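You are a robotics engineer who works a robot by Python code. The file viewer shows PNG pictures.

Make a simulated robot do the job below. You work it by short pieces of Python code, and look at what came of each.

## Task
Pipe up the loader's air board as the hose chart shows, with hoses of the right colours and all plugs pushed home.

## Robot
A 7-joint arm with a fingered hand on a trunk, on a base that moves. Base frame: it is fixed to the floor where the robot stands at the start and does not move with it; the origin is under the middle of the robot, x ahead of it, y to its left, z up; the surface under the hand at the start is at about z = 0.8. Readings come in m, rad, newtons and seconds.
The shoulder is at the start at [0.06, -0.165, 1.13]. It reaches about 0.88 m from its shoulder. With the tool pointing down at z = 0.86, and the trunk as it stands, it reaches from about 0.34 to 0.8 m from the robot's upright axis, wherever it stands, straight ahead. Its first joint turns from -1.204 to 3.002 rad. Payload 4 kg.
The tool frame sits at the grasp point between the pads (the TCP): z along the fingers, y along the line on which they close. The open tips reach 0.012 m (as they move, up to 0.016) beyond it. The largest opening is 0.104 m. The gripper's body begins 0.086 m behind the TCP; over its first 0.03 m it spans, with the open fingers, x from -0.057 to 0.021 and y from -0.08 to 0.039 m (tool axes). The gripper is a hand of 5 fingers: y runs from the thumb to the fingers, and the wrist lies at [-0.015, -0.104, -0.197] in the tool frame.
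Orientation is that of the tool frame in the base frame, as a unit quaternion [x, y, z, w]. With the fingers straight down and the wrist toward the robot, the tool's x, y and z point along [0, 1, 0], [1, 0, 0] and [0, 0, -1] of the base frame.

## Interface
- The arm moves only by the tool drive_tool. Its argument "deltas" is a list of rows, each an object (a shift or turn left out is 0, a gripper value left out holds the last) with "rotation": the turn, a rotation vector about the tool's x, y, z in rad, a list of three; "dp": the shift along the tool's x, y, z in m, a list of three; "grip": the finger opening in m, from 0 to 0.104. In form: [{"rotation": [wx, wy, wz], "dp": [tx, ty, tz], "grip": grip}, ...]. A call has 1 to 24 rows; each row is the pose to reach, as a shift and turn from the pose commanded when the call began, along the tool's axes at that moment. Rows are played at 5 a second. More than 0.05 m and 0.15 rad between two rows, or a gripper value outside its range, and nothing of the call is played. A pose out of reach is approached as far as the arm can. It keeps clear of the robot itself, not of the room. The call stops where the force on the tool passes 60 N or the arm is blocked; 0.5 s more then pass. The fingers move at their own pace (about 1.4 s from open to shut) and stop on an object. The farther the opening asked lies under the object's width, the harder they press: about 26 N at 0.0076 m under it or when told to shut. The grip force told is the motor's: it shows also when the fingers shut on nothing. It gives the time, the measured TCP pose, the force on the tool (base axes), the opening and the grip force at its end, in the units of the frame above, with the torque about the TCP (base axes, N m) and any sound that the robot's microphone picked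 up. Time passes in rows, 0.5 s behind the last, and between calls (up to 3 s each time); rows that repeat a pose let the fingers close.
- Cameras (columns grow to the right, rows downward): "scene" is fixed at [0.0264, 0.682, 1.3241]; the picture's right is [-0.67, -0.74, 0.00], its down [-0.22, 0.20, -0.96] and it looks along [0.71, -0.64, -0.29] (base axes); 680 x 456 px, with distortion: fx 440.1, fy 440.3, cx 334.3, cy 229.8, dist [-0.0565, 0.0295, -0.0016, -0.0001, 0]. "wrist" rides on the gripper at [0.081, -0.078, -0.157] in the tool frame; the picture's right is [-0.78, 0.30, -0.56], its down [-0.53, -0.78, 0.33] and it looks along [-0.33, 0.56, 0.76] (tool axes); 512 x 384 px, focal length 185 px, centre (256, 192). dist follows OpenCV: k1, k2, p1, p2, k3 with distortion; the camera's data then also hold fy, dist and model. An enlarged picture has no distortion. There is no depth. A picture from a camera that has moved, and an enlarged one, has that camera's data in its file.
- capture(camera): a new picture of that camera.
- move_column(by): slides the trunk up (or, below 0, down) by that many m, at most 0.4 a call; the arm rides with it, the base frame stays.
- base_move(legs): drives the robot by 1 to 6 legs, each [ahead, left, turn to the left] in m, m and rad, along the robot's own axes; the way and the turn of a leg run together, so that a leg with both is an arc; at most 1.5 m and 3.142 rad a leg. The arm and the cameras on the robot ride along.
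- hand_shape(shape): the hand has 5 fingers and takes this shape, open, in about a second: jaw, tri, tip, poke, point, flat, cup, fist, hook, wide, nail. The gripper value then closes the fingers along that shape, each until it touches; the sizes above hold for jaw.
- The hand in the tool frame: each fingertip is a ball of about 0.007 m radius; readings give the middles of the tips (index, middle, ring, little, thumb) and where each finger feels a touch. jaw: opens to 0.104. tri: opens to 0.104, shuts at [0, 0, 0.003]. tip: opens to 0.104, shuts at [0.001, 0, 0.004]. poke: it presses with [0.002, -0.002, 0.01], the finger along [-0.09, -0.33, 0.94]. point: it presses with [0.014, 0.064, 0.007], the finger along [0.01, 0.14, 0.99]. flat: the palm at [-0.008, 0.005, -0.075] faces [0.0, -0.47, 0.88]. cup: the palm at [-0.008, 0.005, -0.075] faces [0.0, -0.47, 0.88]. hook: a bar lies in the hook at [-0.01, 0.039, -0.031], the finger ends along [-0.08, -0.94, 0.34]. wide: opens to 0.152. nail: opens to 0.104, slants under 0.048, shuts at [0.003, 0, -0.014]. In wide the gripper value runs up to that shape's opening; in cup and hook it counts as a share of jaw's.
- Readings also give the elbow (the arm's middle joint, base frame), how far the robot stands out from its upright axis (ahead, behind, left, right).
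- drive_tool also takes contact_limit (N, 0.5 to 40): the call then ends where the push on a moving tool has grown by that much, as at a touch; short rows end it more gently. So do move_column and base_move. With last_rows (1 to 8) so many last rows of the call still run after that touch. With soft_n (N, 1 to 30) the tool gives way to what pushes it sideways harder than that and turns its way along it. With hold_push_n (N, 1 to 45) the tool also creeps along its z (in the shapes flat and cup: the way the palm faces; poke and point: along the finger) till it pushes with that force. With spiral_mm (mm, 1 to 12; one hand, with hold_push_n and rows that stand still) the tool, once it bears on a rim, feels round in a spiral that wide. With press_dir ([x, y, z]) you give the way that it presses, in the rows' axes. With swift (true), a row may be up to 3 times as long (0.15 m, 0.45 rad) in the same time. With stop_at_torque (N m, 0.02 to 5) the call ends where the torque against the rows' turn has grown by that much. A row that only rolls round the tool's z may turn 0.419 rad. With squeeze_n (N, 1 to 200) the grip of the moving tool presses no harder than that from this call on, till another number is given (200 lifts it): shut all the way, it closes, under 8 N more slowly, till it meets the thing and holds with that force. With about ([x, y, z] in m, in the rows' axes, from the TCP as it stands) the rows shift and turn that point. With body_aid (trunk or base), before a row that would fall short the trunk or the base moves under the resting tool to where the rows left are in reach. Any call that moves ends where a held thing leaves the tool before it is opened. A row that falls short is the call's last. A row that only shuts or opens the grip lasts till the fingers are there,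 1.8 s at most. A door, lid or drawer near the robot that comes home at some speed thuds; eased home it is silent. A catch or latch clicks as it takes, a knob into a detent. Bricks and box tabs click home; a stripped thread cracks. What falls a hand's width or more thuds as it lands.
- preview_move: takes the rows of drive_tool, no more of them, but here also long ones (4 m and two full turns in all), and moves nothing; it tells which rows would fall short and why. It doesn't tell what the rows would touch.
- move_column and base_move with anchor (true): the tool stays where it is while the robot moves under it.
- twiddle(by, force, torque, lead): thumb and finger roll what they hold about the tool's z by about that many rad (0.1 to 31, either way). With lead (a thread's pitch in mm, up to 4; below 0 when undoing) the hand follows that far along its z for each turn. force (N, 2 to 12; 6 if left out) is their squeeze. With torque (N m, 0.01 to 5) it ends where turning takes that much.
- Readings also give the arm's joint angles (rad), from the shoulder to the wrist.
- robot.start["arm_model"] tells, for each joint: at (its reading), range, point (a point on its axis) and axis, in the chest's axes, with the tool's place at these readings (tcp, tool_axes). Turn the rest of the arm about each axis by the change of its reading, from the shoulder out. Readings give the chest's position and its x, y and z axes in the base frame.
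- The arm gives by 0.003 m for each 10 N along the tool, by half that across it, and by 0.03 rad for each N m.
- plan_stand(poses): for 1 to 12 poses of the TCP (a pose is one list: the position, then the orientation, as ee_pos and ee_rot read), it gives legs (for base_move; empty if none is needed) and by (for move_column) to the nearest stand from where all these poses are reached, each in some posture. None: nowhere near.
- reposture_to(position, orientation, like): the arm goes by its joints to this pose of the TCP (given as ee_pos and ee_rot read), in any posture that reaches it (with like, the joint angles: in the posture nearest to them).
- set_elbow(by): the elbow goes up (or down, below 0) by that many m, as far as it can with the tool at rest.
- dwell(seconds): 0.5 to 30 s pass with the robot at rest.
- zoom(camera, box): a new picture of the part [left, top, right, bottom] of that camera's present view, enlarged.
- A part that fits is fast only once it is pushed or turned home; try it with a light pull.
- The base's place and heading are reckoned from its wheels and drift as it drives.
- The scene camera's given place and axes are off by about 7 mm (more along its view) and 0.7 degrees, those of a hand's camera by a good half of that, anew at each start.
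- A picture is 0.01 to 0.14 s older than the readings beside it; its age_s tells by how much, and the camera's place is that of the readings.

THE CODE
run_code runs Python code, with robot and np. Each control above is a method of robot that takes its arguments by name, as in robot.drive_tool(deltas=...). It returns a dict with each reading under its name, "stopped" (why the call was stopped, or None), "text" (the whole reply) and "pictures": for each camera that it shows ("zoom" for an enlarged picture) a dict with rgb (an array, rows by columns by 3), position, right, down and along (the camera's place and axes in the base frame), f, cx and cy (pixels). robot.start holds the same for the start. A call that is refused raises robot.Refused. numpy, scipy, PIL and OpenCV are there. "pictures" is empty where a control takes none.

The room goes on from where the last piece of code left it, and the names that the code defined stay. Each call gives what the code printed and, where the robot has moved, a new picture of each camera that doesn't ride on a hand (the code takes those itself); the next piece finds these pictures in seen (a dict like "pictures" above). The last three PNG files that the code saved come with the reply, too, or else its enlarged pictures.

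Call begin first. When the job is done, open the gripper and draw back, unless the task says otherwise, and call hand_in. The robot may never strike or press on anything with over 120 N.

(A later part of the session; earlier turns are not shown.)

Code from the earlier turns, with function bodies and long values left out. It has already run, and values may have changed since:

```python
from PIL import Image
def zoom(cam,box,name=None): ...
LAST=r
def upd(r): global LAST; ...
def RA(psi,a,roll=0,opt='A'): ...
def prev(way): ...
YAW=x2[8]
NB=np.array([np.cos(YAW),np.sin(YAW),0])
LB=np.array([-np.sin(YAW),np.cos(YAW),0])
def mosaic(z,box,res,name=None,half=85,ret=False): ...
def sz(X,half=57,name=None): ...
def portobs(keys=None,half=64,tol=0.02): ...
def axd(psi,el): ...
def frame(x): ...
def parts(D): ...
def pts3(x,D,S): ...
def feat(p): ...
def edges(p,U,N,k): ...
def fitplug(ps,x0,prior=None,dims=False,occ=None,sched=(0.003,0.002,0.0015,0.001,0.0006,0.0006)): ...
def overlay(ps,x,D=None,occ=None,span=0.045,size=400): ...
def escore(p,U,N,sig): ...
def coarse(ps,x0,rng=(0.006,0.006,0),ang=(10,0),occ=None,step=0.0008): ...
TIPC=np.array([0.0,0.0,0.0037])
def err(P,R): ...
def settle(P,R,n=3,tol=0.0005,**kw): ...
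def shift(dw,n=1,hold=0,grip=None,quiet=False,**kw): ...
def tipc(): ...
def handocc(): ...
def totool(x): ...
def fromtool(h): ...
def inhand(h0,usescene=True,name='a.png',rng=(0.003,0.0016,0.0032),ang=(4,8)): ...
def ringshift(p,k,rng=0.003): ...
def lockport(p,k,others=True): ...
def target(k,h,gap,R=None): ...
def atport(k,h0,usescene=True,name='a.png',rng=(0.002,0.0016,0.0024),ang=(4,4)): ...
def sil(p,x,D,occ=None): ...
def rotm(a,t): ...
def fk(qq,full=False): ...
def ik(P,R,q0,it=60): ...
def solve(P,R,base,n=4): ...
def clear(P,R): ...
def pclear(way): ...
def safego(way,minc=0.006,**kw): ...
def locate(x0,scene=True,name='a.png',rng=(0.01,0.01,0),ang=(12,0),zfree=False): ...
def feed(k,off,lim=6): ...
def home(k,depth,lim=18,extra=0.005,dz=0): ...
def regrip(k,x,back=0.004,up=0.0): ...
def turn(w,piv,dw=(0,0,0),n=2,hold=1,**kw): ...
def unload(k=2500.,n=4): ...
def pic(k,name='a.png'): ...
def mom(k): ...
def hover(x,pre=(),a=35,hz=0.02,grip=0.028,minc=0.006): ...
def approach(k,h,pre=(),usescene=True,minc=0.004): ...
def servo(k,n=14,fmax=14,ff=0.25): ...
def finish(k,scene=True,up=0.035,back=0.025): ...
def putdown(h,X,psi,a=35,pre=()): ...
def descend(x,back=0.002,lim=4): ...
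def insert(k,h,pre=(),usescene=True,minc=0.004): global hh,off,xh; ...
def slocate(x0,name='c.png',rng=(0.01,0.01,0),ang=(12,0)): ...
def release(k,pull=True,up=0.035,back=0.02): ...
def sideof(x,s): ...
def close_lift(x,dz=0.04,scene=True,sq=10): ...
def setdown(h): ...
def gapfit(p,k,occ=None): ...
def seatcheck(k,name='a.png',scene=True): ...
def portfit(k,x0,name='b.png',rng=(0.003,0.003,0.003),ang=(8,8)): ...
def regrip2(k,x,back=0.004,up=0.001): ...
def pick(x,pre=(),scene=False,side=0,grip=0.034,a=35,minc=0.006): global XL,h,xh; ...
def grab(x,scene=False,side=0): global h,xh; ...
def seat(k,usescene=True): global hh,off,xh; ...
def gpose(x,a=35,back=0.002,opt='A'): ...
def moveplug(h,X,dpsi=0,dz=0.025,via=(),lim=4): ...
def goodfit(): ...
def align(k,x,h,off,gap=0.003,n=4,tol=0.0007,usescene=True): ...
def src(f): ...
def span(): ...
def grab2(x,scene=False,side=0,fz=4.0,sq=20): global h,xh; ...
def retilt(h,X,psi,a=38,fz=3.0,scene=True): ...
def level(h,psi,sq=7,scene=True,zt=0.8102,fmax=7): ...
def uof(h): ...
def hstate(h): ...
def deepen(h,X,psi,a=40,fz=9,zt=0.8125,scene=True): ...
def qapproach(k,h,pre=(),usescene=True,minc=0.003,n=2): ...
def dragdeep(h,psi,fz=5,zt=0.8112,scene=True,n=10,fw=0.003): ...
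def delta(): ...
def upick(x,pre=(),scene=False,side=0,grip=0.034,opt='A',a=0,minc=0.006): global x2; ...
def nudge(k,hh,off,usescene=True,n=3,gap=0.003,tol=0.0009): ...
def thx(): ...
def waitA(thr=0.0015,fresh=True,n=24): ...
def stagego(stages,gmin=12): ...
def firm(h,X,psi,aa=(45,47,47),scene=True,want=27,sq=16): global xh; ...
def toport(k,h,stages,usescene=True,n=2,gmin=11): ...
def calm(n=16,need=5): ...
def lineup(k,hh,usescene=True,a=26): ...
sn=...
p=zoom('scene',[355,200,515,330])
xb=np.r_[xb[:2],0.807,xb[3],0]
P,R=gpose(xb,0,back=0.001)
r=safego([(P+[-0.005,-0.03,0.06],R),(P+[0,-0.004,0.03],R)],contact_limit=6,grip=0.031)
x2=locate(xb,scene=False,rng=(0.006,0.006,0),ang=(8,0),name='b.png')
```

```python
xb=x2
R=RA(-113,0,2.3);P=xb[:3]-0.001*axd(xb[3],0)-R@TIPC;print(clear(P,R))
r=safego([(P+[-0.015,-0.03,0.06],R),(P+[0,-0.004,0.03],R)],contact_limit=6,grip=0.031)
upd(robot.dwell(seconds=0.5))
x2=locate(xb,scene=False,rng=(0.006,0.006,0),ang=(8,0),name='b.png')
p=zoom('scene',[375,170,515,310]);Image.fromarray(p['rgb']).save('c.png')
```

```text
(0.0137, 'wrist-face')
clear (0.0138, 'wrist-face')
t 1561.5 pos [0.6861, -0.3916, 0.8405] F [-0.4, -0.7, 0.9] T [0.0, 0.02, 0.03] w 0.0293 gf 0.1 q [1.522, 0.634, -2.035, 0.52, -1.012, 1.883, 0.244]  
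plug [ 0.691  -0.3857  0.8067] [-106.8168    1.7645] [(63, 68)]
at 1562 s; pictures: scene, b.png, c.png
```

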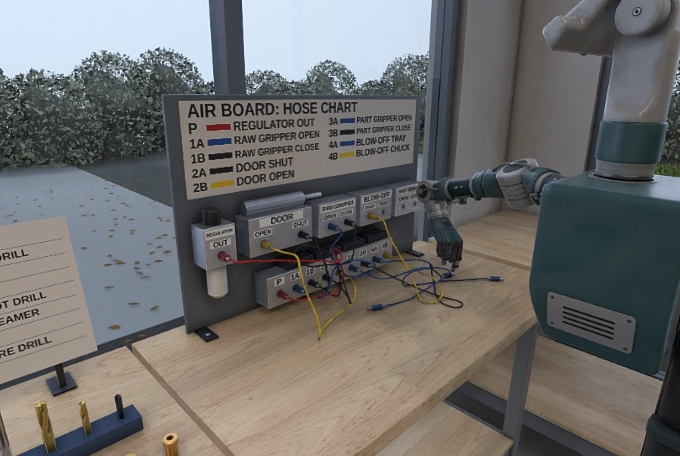

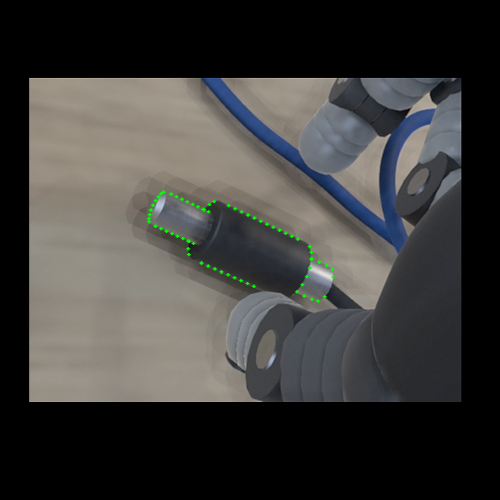

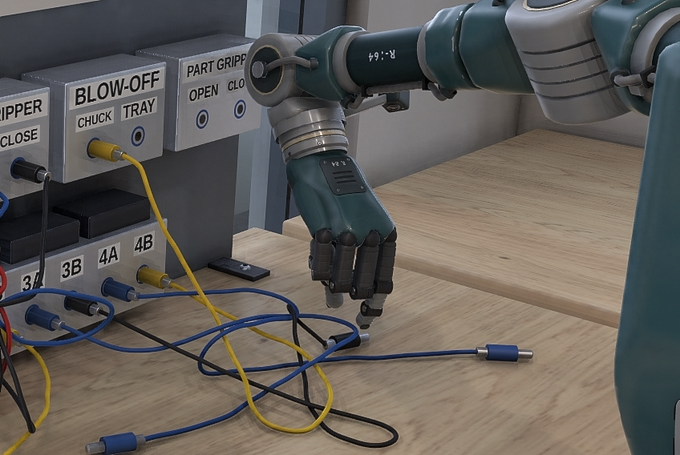

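```python
e=descend(x2,back=0.001)
if abs(e[2])<0.0035:
    xh,h=close_lift(x2,dz=0.02,scene=False);upd(robot.drive_tool(deltas=[{'grip':0.0}]*2,squeeze_n=15));hstate(h);print(delta())
p=sz(x2[:3]+[0,0,0.02],50,name='c.png')
```

```text
tip-target along,left,up [1.3 0.2 2.1] [-0.64, -0.72, 2.45] 0.029 [[0.0028, 0.0238, 0.0115], None, None, None, None]
t 1567.2 pos [0.6859, -0.3883, 0.8137] F [-1.27, 0.19, 3.85] T [-0.03, 0.05, 0.0] w 0.002 gf 9.9 q [1.457, 0.592, -2.026, 0.447, -1.011, 1.862, 0.213]  
   > touch: [[0.0006, 0.0095, 0.0072], -, -, -, [0.0003, -0.0059, 0.0036]]
t 1569.7 pos [0.6866, -0.3885, 0.832] F [0.9, 0.7, 0.0] T [0.02, 0.0, -0.01] w 0.0019 gf 9.9 q [1.503, 0.623, -2.025, 0.513, -1.016, 1.873, 0.25]  
   > touch: [[0.0007, 0.0077, 0.0049], -, -, -, [0.0003, -0.0064, 0.0042]]
[ 0.0012  0.0131  0.0046 -0.0001 -0.0107  0.0041] span 0.023840721465593278
plug [ 0.6901 -0.3852  0.8262] [-104.768     7.3866] tool [0.0005 0.0021 0.0057] [ 0.9813 -0.1487 -0.1223] ym 0.0012 [(39, 40)]
offset -0.0017 span 0.0224 gf 15.2 reltilt -7.0 [[0.0, 0.009, 0.0039], None, None, None, [0.0004, -0.0051, 0.0039]]
[ 0.4  1.1 -0.1]
at 1570 s; pictures: scene, a.png, c.png
```

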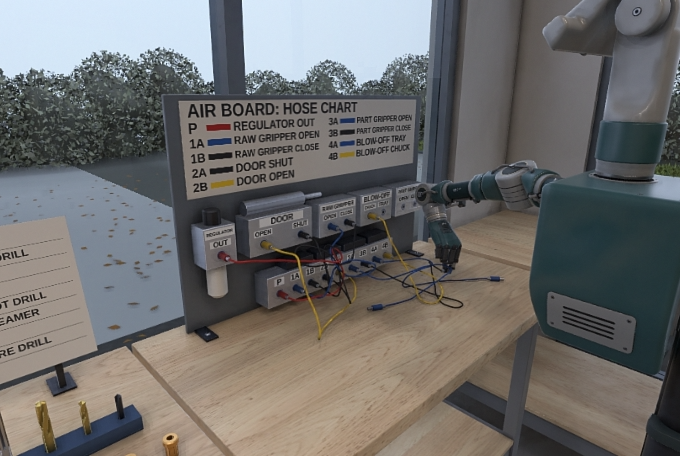

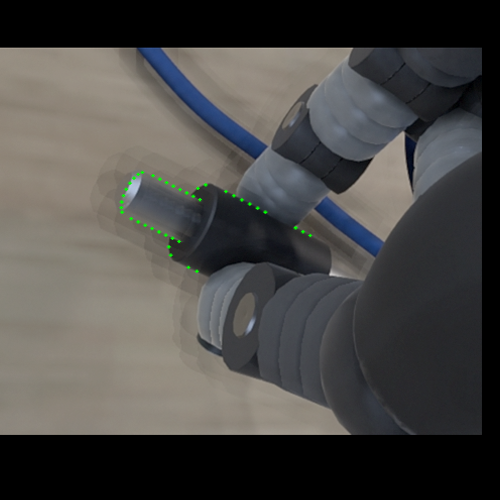

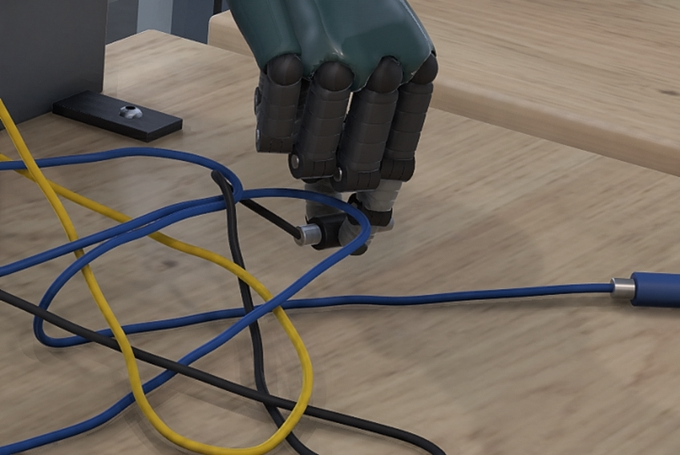

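```python
okk=stagego([(np.array([0.66,-0.44,0.84]),RA(-100,8)),(np.array([0.68,-0.46,0.845]),RA(-50,25)),(np.array([0.755,-0.45,0.845]),RA(-8,36))])
p=zoom('scene',[355,200,515,330]);Image.fromarray(p['rgb']).resize((1360,912),Image.LANCZOS).save('c.png')
print(LAST['elbow'])
```

```text
clear (0.0143, 'wrist-face')
[ 0.6595 -0.4397  0.8414] [1.31, 1.55, -0.38] gf 14.4 delta [-0.1  0.6  0.6] 0.0224 thx -0.0002
clear (0.0303, 'wrist-face')
[ 0.6781 -0.4606  0.8443] [-0.25, 0.41, -0.22] gf 15.4 delta [0.6 0.8 0.3] 0.0224 thx -0.0002
clear (0.0455, 'pip4-table')
[ 0.7563 -0.4508  0.8453] [-0.22, -0.11, -0.28] gf 15.0 delta [0.3 0.7 0.1] 0.0225 thx -0.0011
[0.3781, -0.4399, 1.1523]
at 1580 s; pictures: scene, c.png
```

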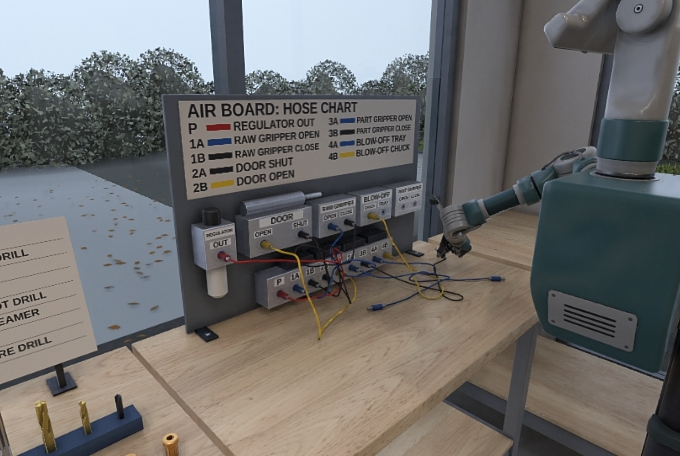

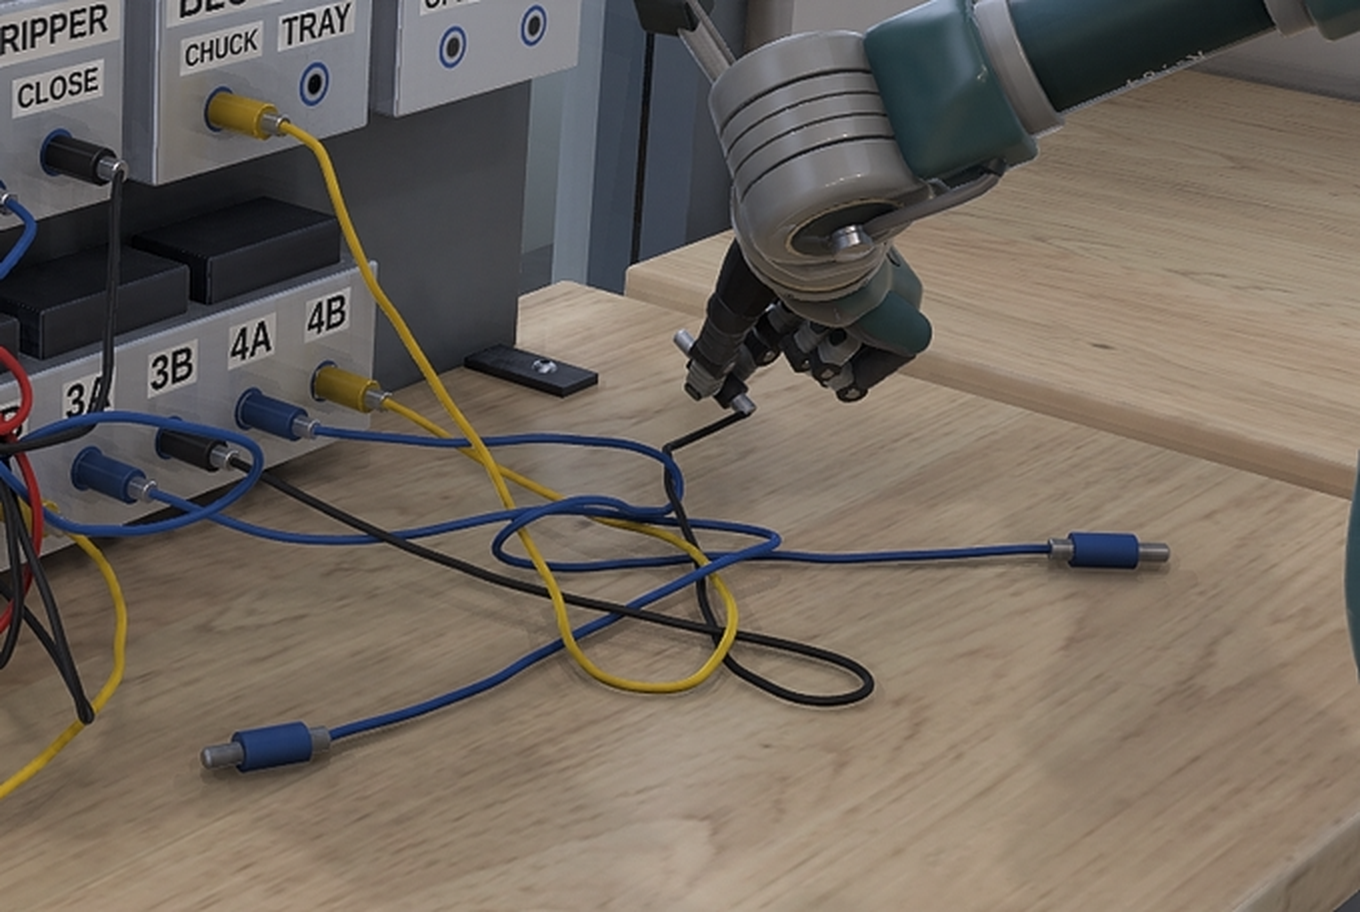

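```python
h=firm(h,np.array([0.755,-0.445]),-8,aa=(37,46),sq=15)
print(np.array(LAST['fingertips'])[[0,4],0])
```

```text
clear (0.0338, 'pip4-table')
0.8173 [-0.6, 0.0, 0.5] 15.3 [[0.0002, 0.008, 0.0051], None, None, None, [0.0003, -0.0045, 0.0043]] 0.0221
0.8153 [-0.2, 0.2, 1.4] 15.4 [[0.0002, 0.008, 0.0053], None, None, None, [0.0, -0.0058, 0.004]] 0.0221
0.8154 [-0.1, 0.1, 3.1] 15.0 [[-0.0004, 0.0083, 0.0046], None, None, None, [-0.0002, -0.0057, 0.0036]] 0.0221
0.8134 [-1.6, -0.2, 3.5] 14.4 [[-0.0002, 0.0075, 0.0051], None, None, None, [-0.0004, -0.006, 0.0034]] 0.0221
0.8124 [-1.4, -0.1, 3.4] 15.1 [[-0.0008, 0.008, 0.0054], None, None, None, [0.0007, -0.0065, 0.0038]] 0.0221
0.812 [-2.7, 1.1, 6.4] 14.7 [[-0.0004, 0.0076, 0.0051], None, None, None, [-0.0001, -0.0057, 0.0039]] 0.0233
0.8111 [-3.5, 1.0, 5.5] 14.8 [[0.0, 0.0079, 0.0048], None, None, None, [-0.0002, -0.0061, 0.0039]] 0.0233
0.8115 [-2.3, 1.2, 6.0] 14.6 [[0.0003, 0.0075, 0.0043], None, None, None, [0.0001, -0.0065, 0.0038]] 0.0219
0.812 [-2.1, 0.1, 5.6] 14.9 [[0.0001, 0.0092, 0.0046], None, None, None, [0.0006, -0.0063, 0.0043]] 0.0219
0.8111 [-1.9, 0.2, 5.0] 14.7 [[-0.0004, 0.008, 0.0052], None, None, None, [0.0012, -0.0061, 0.0041]] 0.0219
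0.8095 [-2.8, -0.6, 6.7] 15.0 [[0.0006, 0.0086, 0.0045], None, None, None, [-0.0006, -0.006, 0.0048]] 0.0219
0.8093 [-2.2, 0.6, 7.8] 14.4 [[-0.0002, 0.0085, 0.0051], None, None, None, [0.0001, -0.006, 0.0044]] 0.0228
0.8094 [-2.6, -0.1, 6.7] 14.8 [[0.0, 0.0094, 0.0059], None, None, None, [-0.0003, -0.0061, 0.0042]] 0.0228
plug [ 0.7858 -0.4483  0.8362] [-5.1804 12.7915] tool [-0.0028 -0.0002  0.0041] [ 0.9098 -0.0525  0.4118] ym 0.0006 [(43, 44), (36, 45)]
offset -0.0005 span 0.0228 gf 15.2 reltilt 24.3 [[0.0002, 0.0076, 0.0051], None, None, None, [0.0, -0.0058, 0.0035]]
[-0.0001  0.012   0.0045 -0.0004 -0.0108  0.0049]
clear (0.024, 'pip4-table')
0.8151 [0.4, 0.3, -0.3] 14.8 [[0.0006, 0.0078, 0.0047], None, None, None, [-0.0001, -0.0065, 0.0038]] 0.0214
0.8146 [0.6, 0.1, 0.5] 14.8 [[-0.0003, 0.0078, 0.0052], None, None, None, [-0.0005, -0.0067, 0.0036]] 0.0214
0.814 [-0.7, 0.5, 0.6] 15.2 [[-0.0001, 0.0084, 0.0052], None, None, None, [0.0002, -0.0063, 0.0041]] 0.0214
0.8136 [-0.4, -0.4, 0.9] 15.0 [[0.0003, 0.0083, 0.0048], None, None, None, [0.0001, -0.0059, 0.0039]] 0.0214
0.8123 [-1.5, 0.3, 2.3] 14.8 [[0.0004, 0.0074, 0.0052], None, None, None, [0.0004, -0.0062, 0.0037]] 0.0214
0.8114 [-0.4, -0.1, 3.1] 14.9 [[-0.0006, 0.008, 0.0053], None, None, None, [0.0004, -0.0062, 0.0041]] 0.0227
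0.811 [-2.4, 0.3, 5.5] 15.1 [[-0.0006, 0.008, 0.0048], None, None, None, [0.0008, -0.0061, 0.0042]] 0.0236
0.8098 [-0.6, 0.8, 6.2] 15.4 [[0.0005, 0.0086, 0.0054], None, None, None, [0.0005, -0.0061, 0.0045]] 0.0235
0.81 [-3.8, 0.9, 6.9] 15.0 [[-0.0009, 0.0096, 0.0064], None, None, None, [0.0002, -0.0066, 0.0042]] 0.0235
0.8097 [-3.7, 0.1, 7.4] 14.9 [[-0.0004, 0.0091, 0.0063], None, None, None, [-0.0001, -0.0062, 0.0042]] 0.0235
0.8108 [-3.6, -0.2, 6.9] 15.1 [[-0.0014, 0.0084, 0.0059], None, None, None, [-0.0007, -0.0055, 0.0039]] 0.023
0.8094 [-3.2, 0.0, 6.1] 14.7 [[-0.0007, 0.0091, 0.0053], None, None, None, [-0.0001, -0.0057, 0.0038]] 0.023
0.8097 [-2.4, 0.4, 7.1] 15.5 [[-0.001, 0.0093, 0.0057], None, None, None, [-0.0005, -0.0062, 0.0042]] 0.023
plug [ 0.7854 -0.4487  0.8342] [-5.1297  8.9834] tool [-0.0022  0.0001  0.0047] [ 0.7932 -0.0581  0.6062] ym 0.0006 [(29, 43), (41, 46)]
offset -0.0019 span 0.023 gf 14.8 reltilt 37.3 [[0.001, 0.0086, 0.0051], None, None, None, [-0.0002, -0.0057, 0.0042]]
[ 0.001   0.012   0.005  -0.0003 -0.0109  0.0036]
gf 14.8 [0.  0.9 0.3]
[ 0.001  -0.0003]
at 1601 s; pictures: scene, a.png
```

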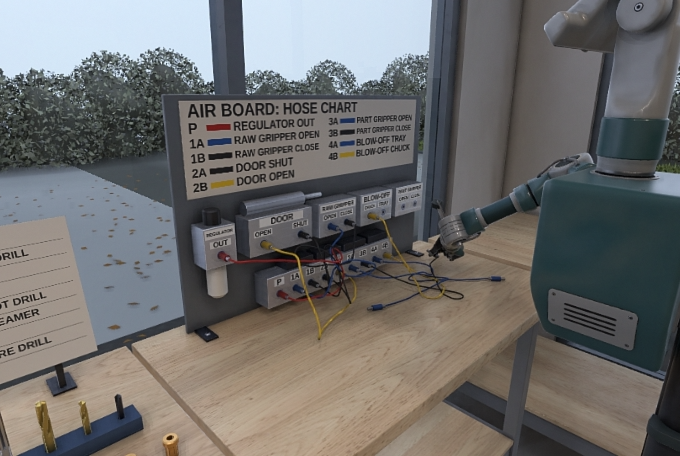

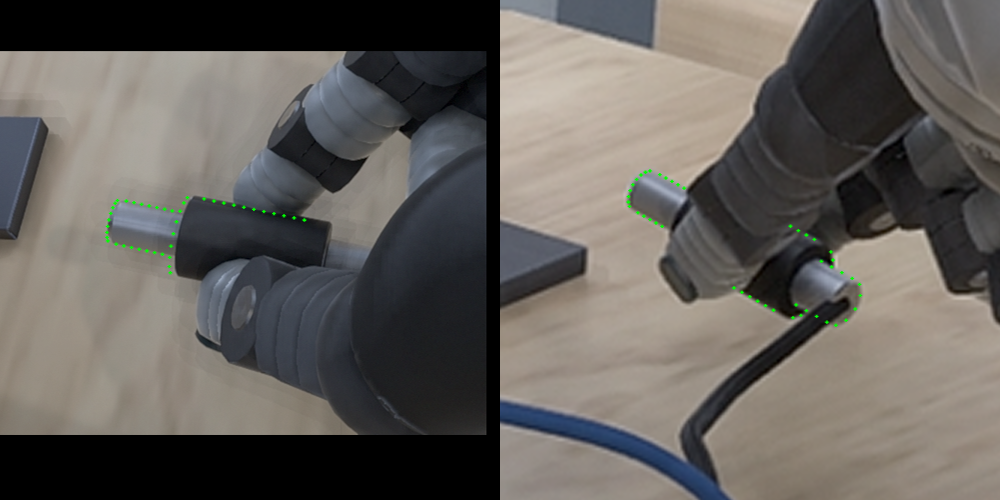

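```python
upd(robot.drive_tool(deltas=[{'grip':0.0}]*1,squeeze_n=14))
P,R=target('PC',h,0.008,RA(np.degrees(YAW),33))
okk=stagego([(np.array([0.765,-0.435,0.885]),RA(-4,42)),(np.array([0.76,-0.425,0.94]),R),(P-NB*0.04+[0,0.003,-0.005],R),(P-NB*0.012,R)],gmin=11)
p=zoom('scene',[355,180,515,330]);Image.fromarray(p['rgb']).save('c.png')
if okk:
    print(calm(n=8,need=4))
    xh,hh,off=atport('PC',h,True,rng=(0.003,0.0024,0.0024),ang=(12,12));hstate(hh)
```

```text
clear (0.0539, 'pip4-table')
[ 0.7656 -0.4348  0.8838] [0.04, 0.07, 0.04] gf 14.2 delta [ 0.  -0.2 -0.5] 0.0229 thx -0.0011
clear (0.1046, 'cam-face')
[ 0.7596 -0.4249  0.9401] [0.27, 0.01, -0.56] gf 13.8 delta [0.2 0.4 0.3] 0.0222 thx -0.0011
clear (0.087, 'pip-face')
[ 0.7795 -0.4286  0.9914] [-0.33, 0.18, -0.38] gf 14.0 delta [0.6 0.1 0.1] 0.0222 thx -0.0011
clear (0.0591, 'pip-face')
[ 0.8086 -0.4285  0.9949] [0.46, 0.73, -0.83] gf 13.3 delta [0.1 0.6 0.3] 0.0222 thx -0.0011
[(1.0, -1.1, 14.4, 0.6), (1.0, -1.1, 13.8, 0.4), (1.0, -1.1, 14.1, -0.1), (1.0, -1.1, 14.2, -0.1)]
True
  ring [('PC', [1.4, -0.8], 0.62)]
  ring [('PO', [0.0, -0.1], 0.4), ('PC', [-0.0, -0.1], 0.39)]
PC tip (in,left,up) mm [-18.4   0.5   0.9] yaw,el [1.6 1.7] tool [-0.0013  0.0012  0.0051] [ 0.8068 -0.0782  0.5857] ym 0.001 [(41, 46), (46, 50)]
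offset -0.0012 span 0.0222 gf 14.2 reltilt 35.9 [[-0.0009, 0.0083, 0.0056], None, None, None, [-0.0001, -0.0042, 0.0034]]
at 1611 s; pictures: scene, c.png, a.png
```

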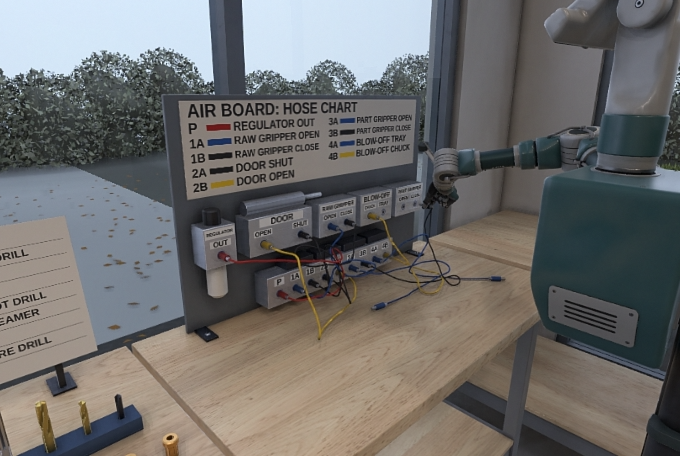

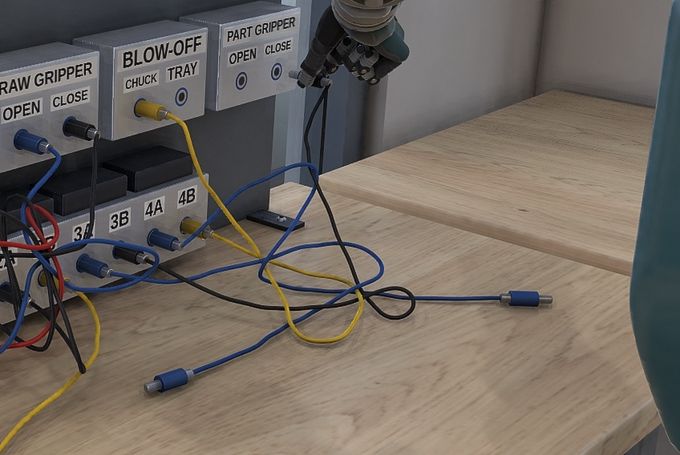

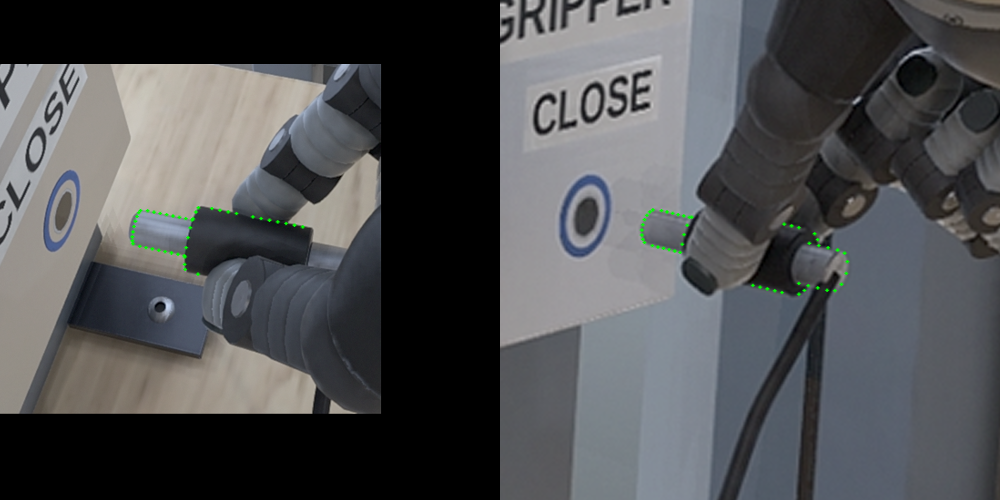

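```python
xh,hh,off=lineup('PC',hh,a=35)
if np.hypot(off[1],off[2])<0.001 and abs(xh[3]-YAW)<0.12 and abs(xh[4])<0.12:
    feed('PC',off,lim=4)
    xh,hh,off=atport('PC',hh,True,rng=(0.003,0.0016,0.0016),ang=(4,0),name='b.png');hstate(hh)
```

```text
clear (0.0449, 'pip-face')
  ring [('PC', [-0.5, -0.3], 0.3)]
  ring [('PO', [0.1, -0.0], 0.39), ('PC', [0.0, -0.1], 0.3)]
PC tip (in,left,up) mm [-5.2 -0.7 -0.2] yaw,el [-1.   0.6] tool [-0.0012  0.0016  0.0044] [ 0.817  -0.0671  0.5727] ym 0.0012 [(39, 43), (39, 45)]
offset -0.0008 span 0.022 gf 14.0 reltilt 34.9 [[0.0012, 0.0079, 0.0059], None, None, None, [0.0003, -0.0058, 0.0041]]
[ 0.001  -0.0001] (0.026, 'pip-face')
t 1614.3 pos [0.8247, -0.4296, 0.9934] F [-1.6, 0.7, 0.2] T [-0.02, -0.01, -0.05] w 0.0006 gf 13.9 q [1.845, 0.922, -2.026, 1.381, -2.257, 1.292, -0.672] STOP stopped in row 10: the force on the tool changed by as much as was asked; the commanded pose now lies on the row's line, as far along as the tool got
   > touch: [[0.0003, 0.0072, 0.0057], -, -, -, [0.0003, -0.0066, 0.0039]]
   > stopped in row 10: the force on the tool changed by as much as was asked; the commanded pose now lies on the row's line, as far along as the tool got
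tip depth by arm 2.6
  ring [('PC', [1.1, 0.2], 0.22)]
  ring [('PO', [0.1, -0.0], 0.37), ('PC', [-0.0, -0.1], 0.25)]
PC tip (in,left,up) mm [3.5 0.4 0.5] yaw,el [-1.1  2.6] tool [-0.0004  0.0019  0.0049] [ 0.8355 -0.063   0.5458] ym 0.0012 [(31, 31), (26, 34)]
offset -0.0008 span 0.022 gf 13.9 reltilt 33.1 [[0.0003, 0.0072, 0.0057], None, None, None, [0.0003, -0.0066, 0.0039]]
at 1614 s; pictures: scene, a.png, b.png
```

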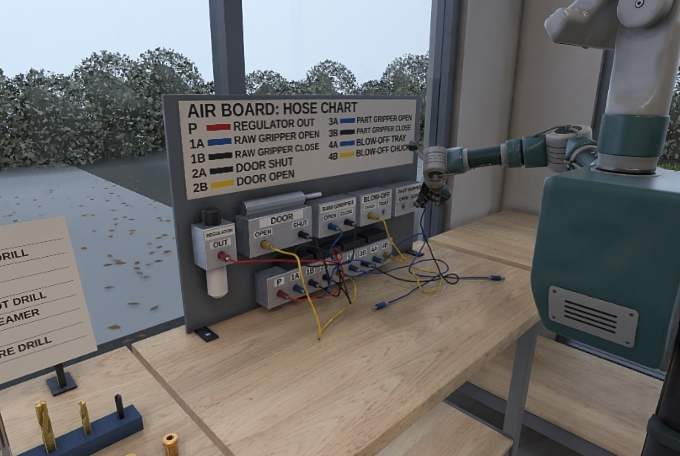

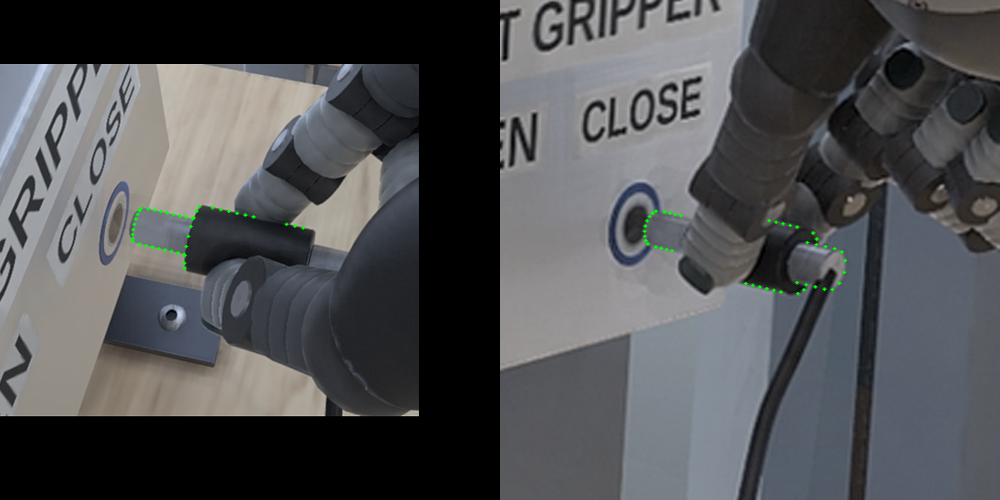

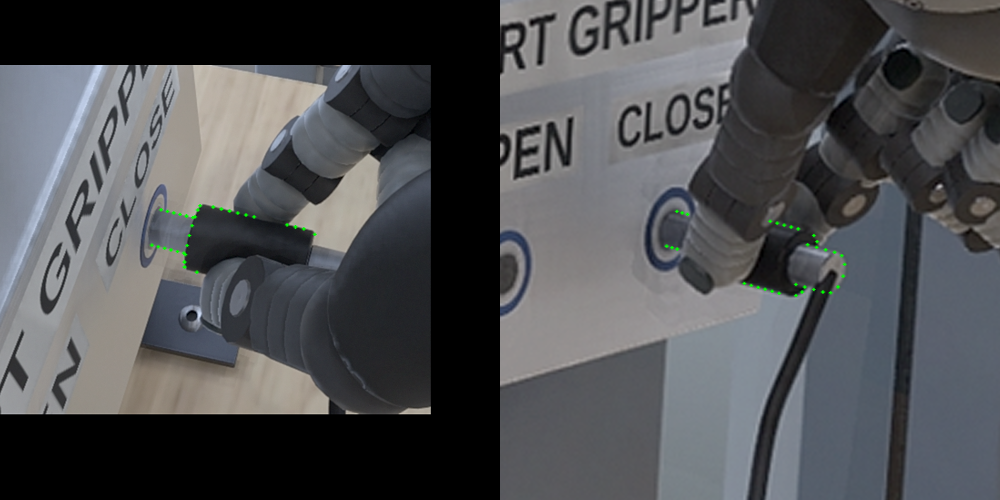

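```python
shift([0,0,0.0006],n=1,quiet=True)
sn=servo('PC',n=2)
upd(robot.drive_tool(deltas=[{'grip':0.0}]*1,squeeze_n=24))
if not sn: sn=servo('PC')
pic('PC');print(sn)
```

```text
0 F [-4.5  0.5 -0.2] m [ 0.04 -0.05 -0.02] d [ 0.5 -0.2  0.2] gf 13.7 tips [  1  12   5   0 -10   4]  
1 F [-3.2  0.2  0.1] m [-0.01 -0.02 -0.02] d [ 2.9  1.2 -0.7] gf 14.4 tips [  1  12   5   0 -10   4]  
0 F [-5.5 -1.2 -0.2] m [-0.01  0.01  0.02] d [1.5 0.3 0.7] gf 24.4 tips [ 1 12  5 -1 -9  4]  
1 F [-7.3 -1.2 -0. ] m [-0.01 -0.01 -0.01] d [2.9 0.7 0.7] gf 23.8 tips [ 1 12  5 -2 -9  4]  
2 F [-10.   -1.9   1. ] m [ 0.01  0.   -0.01] d [2.8 1.1 1.2] gf 24.3 tips [ 0 13  5 -1 -9  3]  
3 F [-11.5  -1.9   0.8] m [ 0.02 -0.01  0.01] d [4.5 0.2 1.3] gf 24.3 tips [ 0 13  5 -1 -8  3]  
4 F [-10.5  -2.8   0.6] m [ 0.01 -0.05 -0.03] d [7.8 0.5 0.8] gf 23.5 tips [ 0 13  5 -1 -8  3] snap 
True
at 1621 s; pictures: scene, a.png
```

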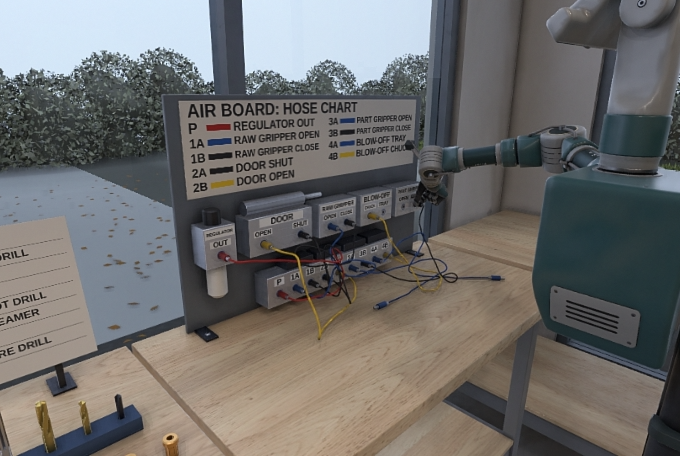

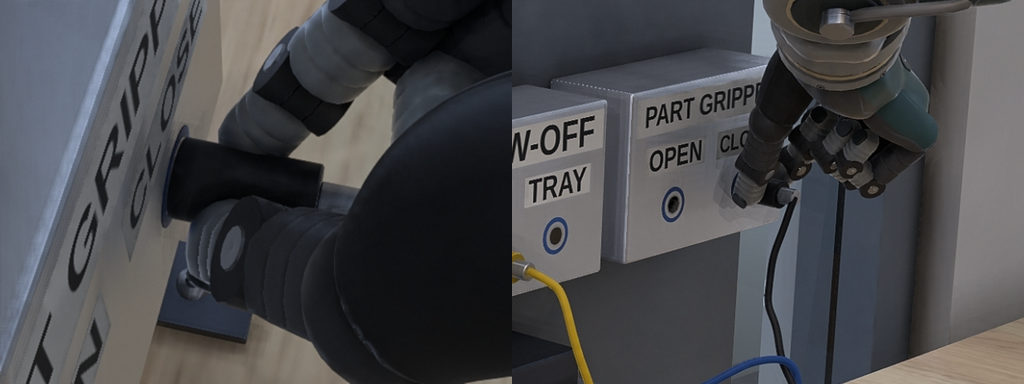

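```python
r=shift(NB*0.001,n=1,hold=1,quiet=True);print(r['ft_force'],r.get('heard'))
finish('PC',scene=True)
r=safego([(np.array([0.74,-0.42,1.08]),RA(5,30)),(np.array([0.60,-0.33,1.05]),RA(58,12))],grip=0.034)
upd(robot.dwell(seconds=1.0))
mosaic(0.805,(0.50,0.86,-0.52,-0.02),0.0005,name='a.png')
p=zoom('scene',[355,195,515,330]);Image.fromarray(p['rgb']).resize((1360,912),Image.LANCZOS).save('b.png')
```

```text
[-11.5, -1.7, 0.6] None
final push [-14.7, -1.9, 1.2]
unloaded [0.43, -1.1, -0.87]
pull N 4.7 moved mm -1.9
t 1631.1 pos [0.8059, -0.4291, 1.0288] F [0.5, 0.1, 0.3] T [-0.01, -0.01, 0.01] w 0.0298 gf 0.1 q [1.913, 0.977, -2.0, 1.47, -2.248, 1.368, -0.71]  
PC wrist gap mm -0.4 score 0.68 ring 0.19
PC scene gap mm -1.4 score 0.85 ring 0.19
clear (0.0781, 'pip-face')
t 1633.9 pos [0.596, -0.3343, 1.0505] F [-0.3, -1.1, 1.2] T [0.0, 0.0, -0.01] w 0.0339 gf 0.2 q [2.149, 1.534, -1.861, 2.18, -1.932, 1.393, -1.866]
at 1635 s; pictures: scene, c.png, a.png, b.png
```

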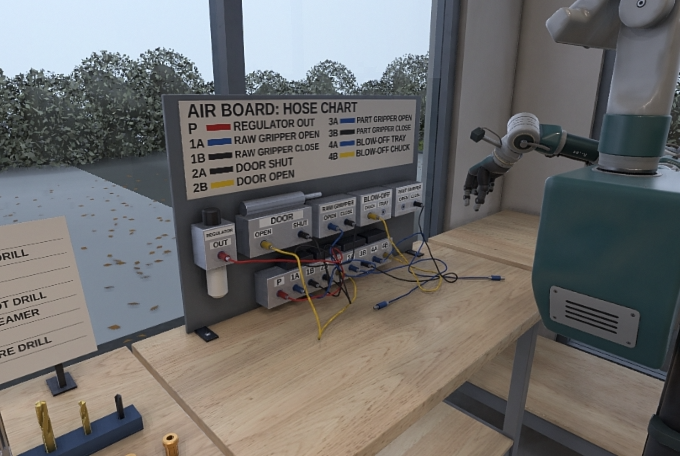

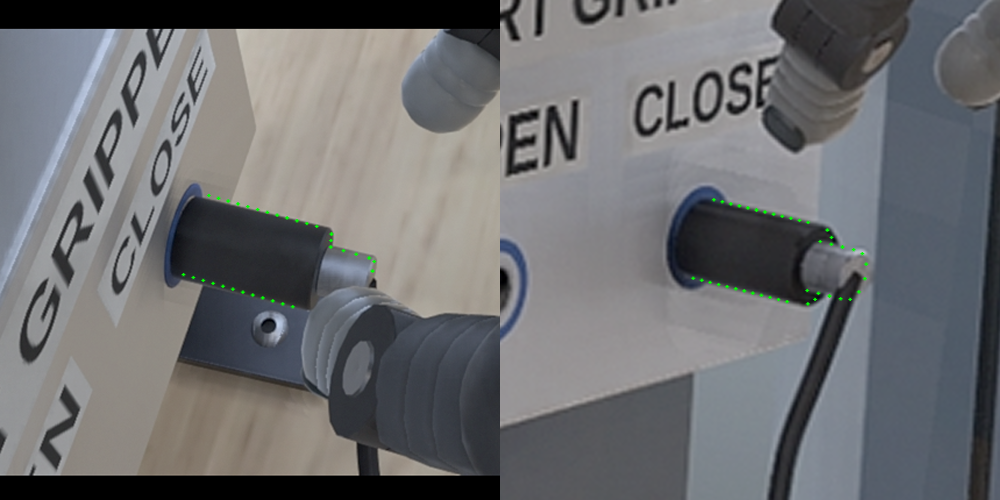

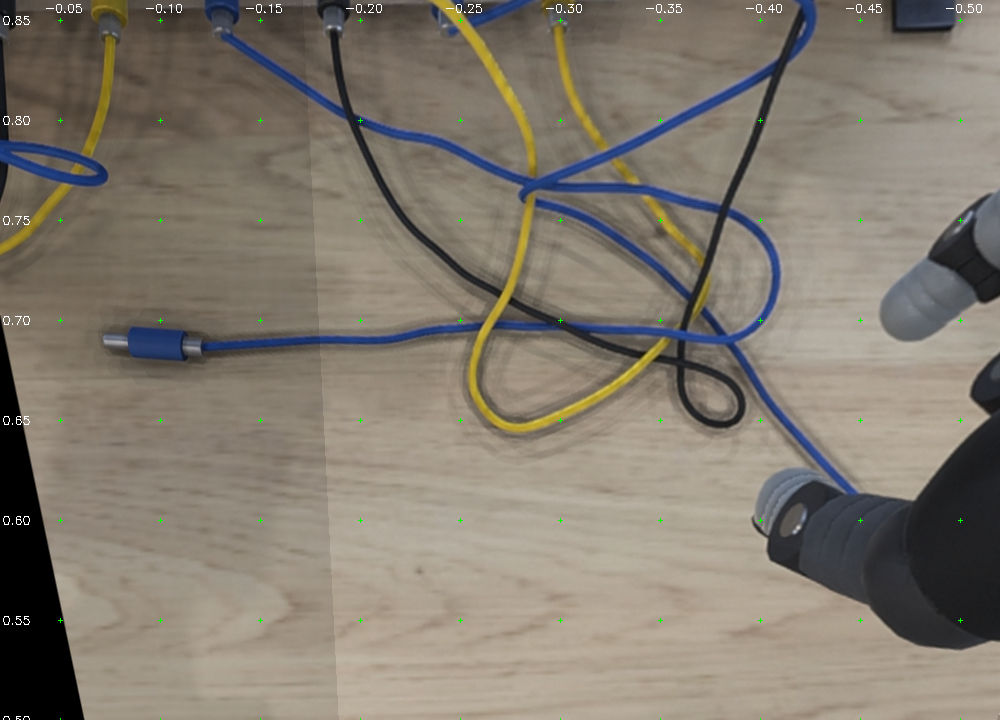

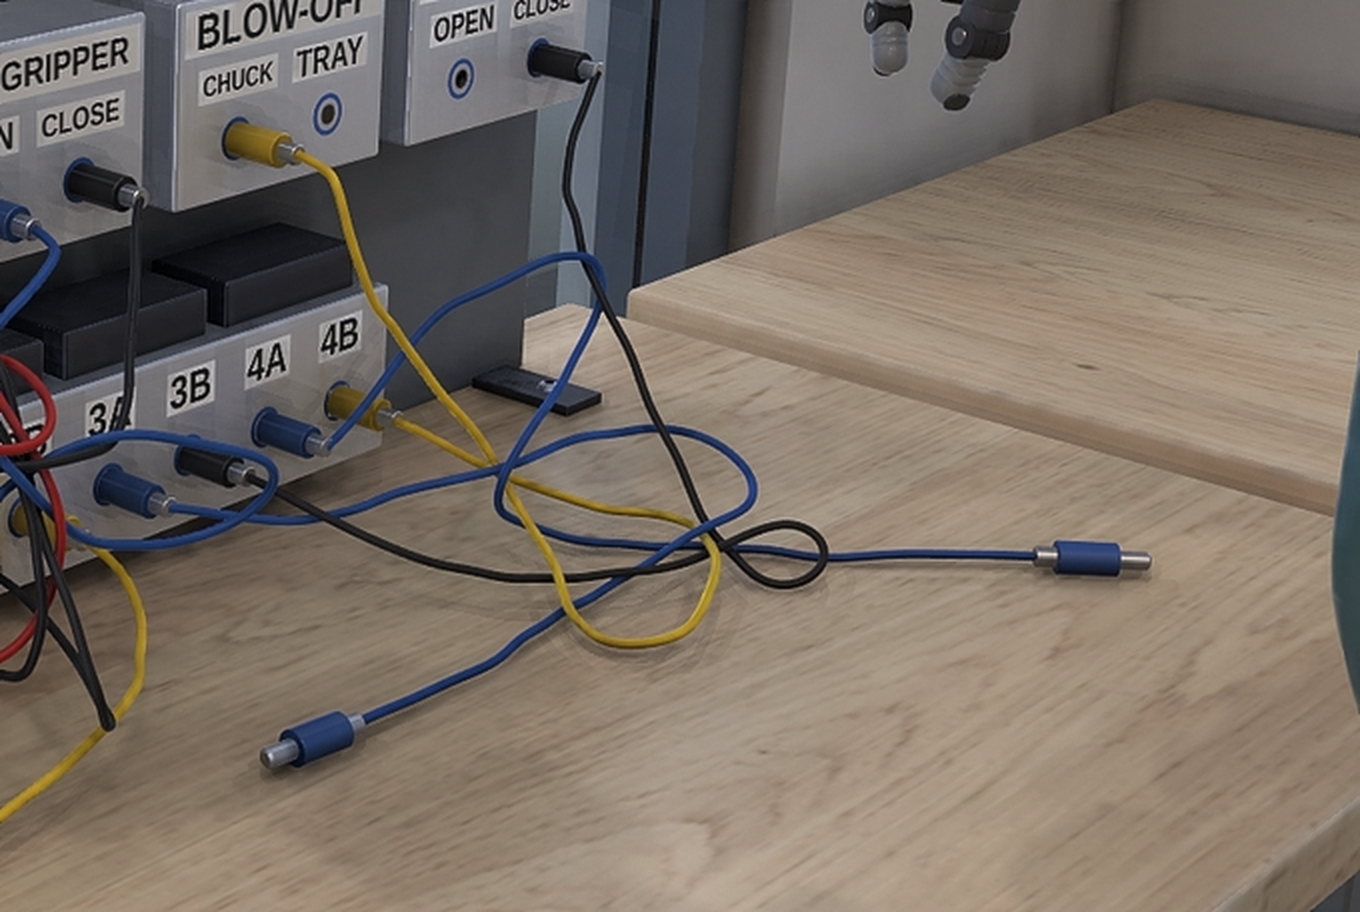

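```python
x=locate(np.r_[0.689,-0.098,0.807,np.radians(87),0],scene=True,rng=(0.008,0.008,0),ang=(12,0),name='c.png')
x=np.r_[x[:2],0.807,x[3],0]
P,R=gpose(x,0,back=0.002);print(clear(P,R))
r=safego([(np.array([0.60,-0.16,0.98]),RA(75,5)),(P+[-0.06,0,0.06],R),(P+[-0.01,0,0.03],R),(P+[0,0,0.02],R)],grip=0.034,ds=0.02)
upd(robot.dwell(seconds=0.5))
x2=locate(x,scene=False,rng=(0.006,0.006,0),ang=(8,0),name='b.png')
p=sz(x2[:3]+[0,0,0.04],70,name='a.png')
```

```text
plug [ 0.6921 -0.0966  0.8054] [86.0985 -0.2418] [(72, 73), (47, 73)]
(0.0347, 'pip-table')
clear (0.0547, 'pip-table')
t 1639.4 pos [0.6891, -0.1001, 0.8311] F [0.1, -0.7, -0.5] T [0.01, -0.01, 0.02] w 0.0339 gf 0.0 q [1.688, 0.705, -2.112, 1.92, -2.391, 1.028, -1.492]  
plug [ 0.6897 -0.0957  0.8068] [86.3077  0.8395] [(55, 59)]
at 1640 s; pictures: scene, c.png, b.png, a.png
```

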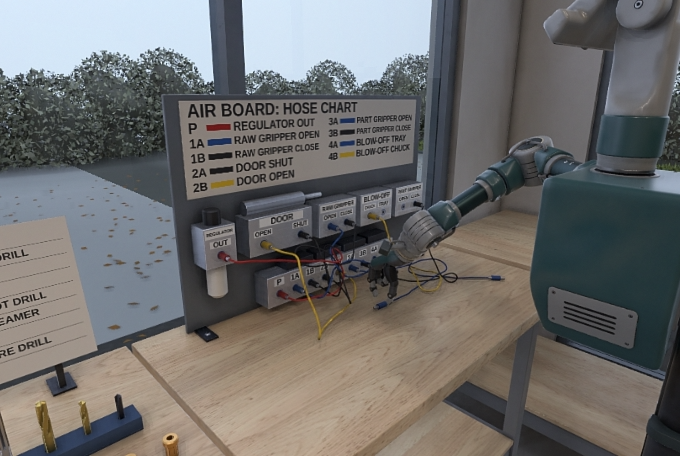

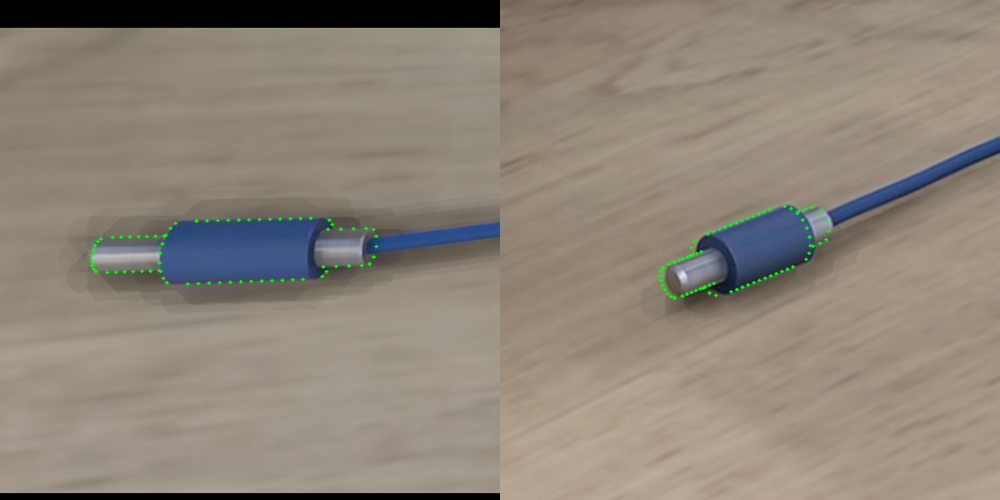

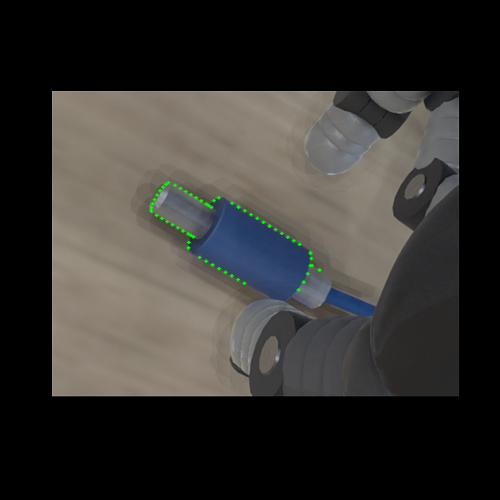

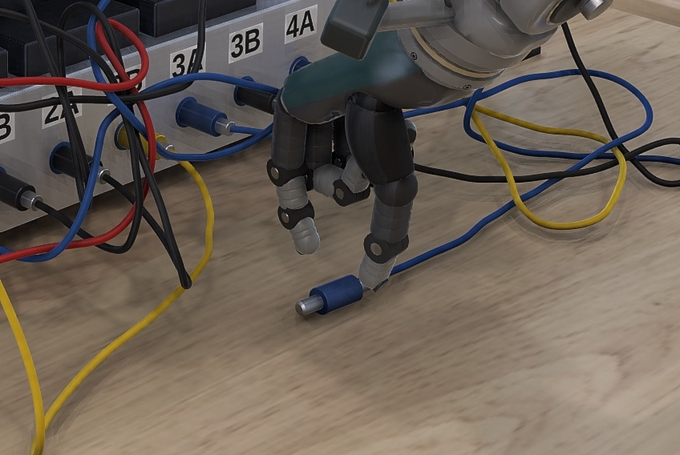

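```python
e=descend(x2,back=0.002)
if abs(e[2])<0.0035:
    xh,h=close_lift(x2,dz=0.022,scene=True);upd(robot.drive_tool(deltas=[{'grip':0.0}]*2,squeeze_n=15));hstate(h);print(delta())
for X in [(0.66,-0.13),(0.64,-0.15)]:
  for psi in [15,30,45,60,80]:
    R=RA(psi,46,3);P=np.r_[X,0.832]-R@TIPC
    print(X,psi,prev([(P,R),(P+[0,0,-0.024]+0.03*axd(np.radians(psi),0),R)])[:100])
```

```text
tip-target along,left,up [1.6 0.3 1.2] [-0.33, -0.57, 3.62] 0.0342 [[0.003, 0.0264, 0.0126], None, None, None, [0.0041, -0.0284, 0.0123]]
t 1644.4 pos [0.6872, -0.101, 0.8121] F [0.04, -0.48, 3.61] T [-0.03, -0.06, -0.01] w 0.0072 gf 9.7 q [1.628, 0.693, -2.124, 1.894, -2.463, 1.011, -1.447]  
   > touch: [[0.0026, 0.0076, 0.006], -, -, -, [-0.0002, -0.0067, 0.0029]]
t 1647.0 pos [0.6862, -0.1015, 0.834] F [0.1, -0.6, -0.3] T [-0.02, 0.01, 0.01] w 0.0071 gf 10.1 q [1.672, 0.707, -2.112, 1.923, -2.414, 1.03, -1.478]  
   > touch: [[0.0022, 0.0061, 0.0039], -, -, -, [0.0008, -0.0066, 0.0028]]
[ 0.0016  0.0106  0.005  -0.0001 -0.0121  0.0031] span 0.022842723130134898
plug [ 0.6895 -0.0966  0.8262] [93.5314  1.5983] tool [ 0.0018 -0.001   0.0078] [ 0.9914 -0.1287 -0.0228] ym -0.0007 [(29, 41), (49, 50)]
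offset -0.0038 span 0.0216 gf 14.9 reltilt -1.3 [[0.0011, 0.0063, 0.0057], None, None, None, [0.0003, -0.0069, 0.0031]]
[0.3 1.  0.4]
(0.66, -0.13) 15 every row is in reach
(0.66, -0.13) 30 every row is in reach
(0.66, -0.13) 45 would fall short: row 1, 2 (row 1: joint 5 at its end (1 is at the shoulder); short by 0.016 m and 0
(0.66, -0.13) 60 every row is in reach
(0.66, -0.13) 80 every row is in reach
(0.64, -0.15) 15 every row is in reach
(0.64, -0.15) 30 would fall short: row 1, 2 (row 1: joint 3, 5 at its end (1 is at the shoulder); short by 0.023 m an
(0.64, -0.15) 45 would fall short: row 1, 2 (row 1: joint 5 at its end (1 is at the shoulder); short by 0.027 m and 0
(0.64, -0.15) 60 every row is in reach
(0.64, -0.15) 80 every row is in reach
at 1648 s; pictures: scene, a.png
```

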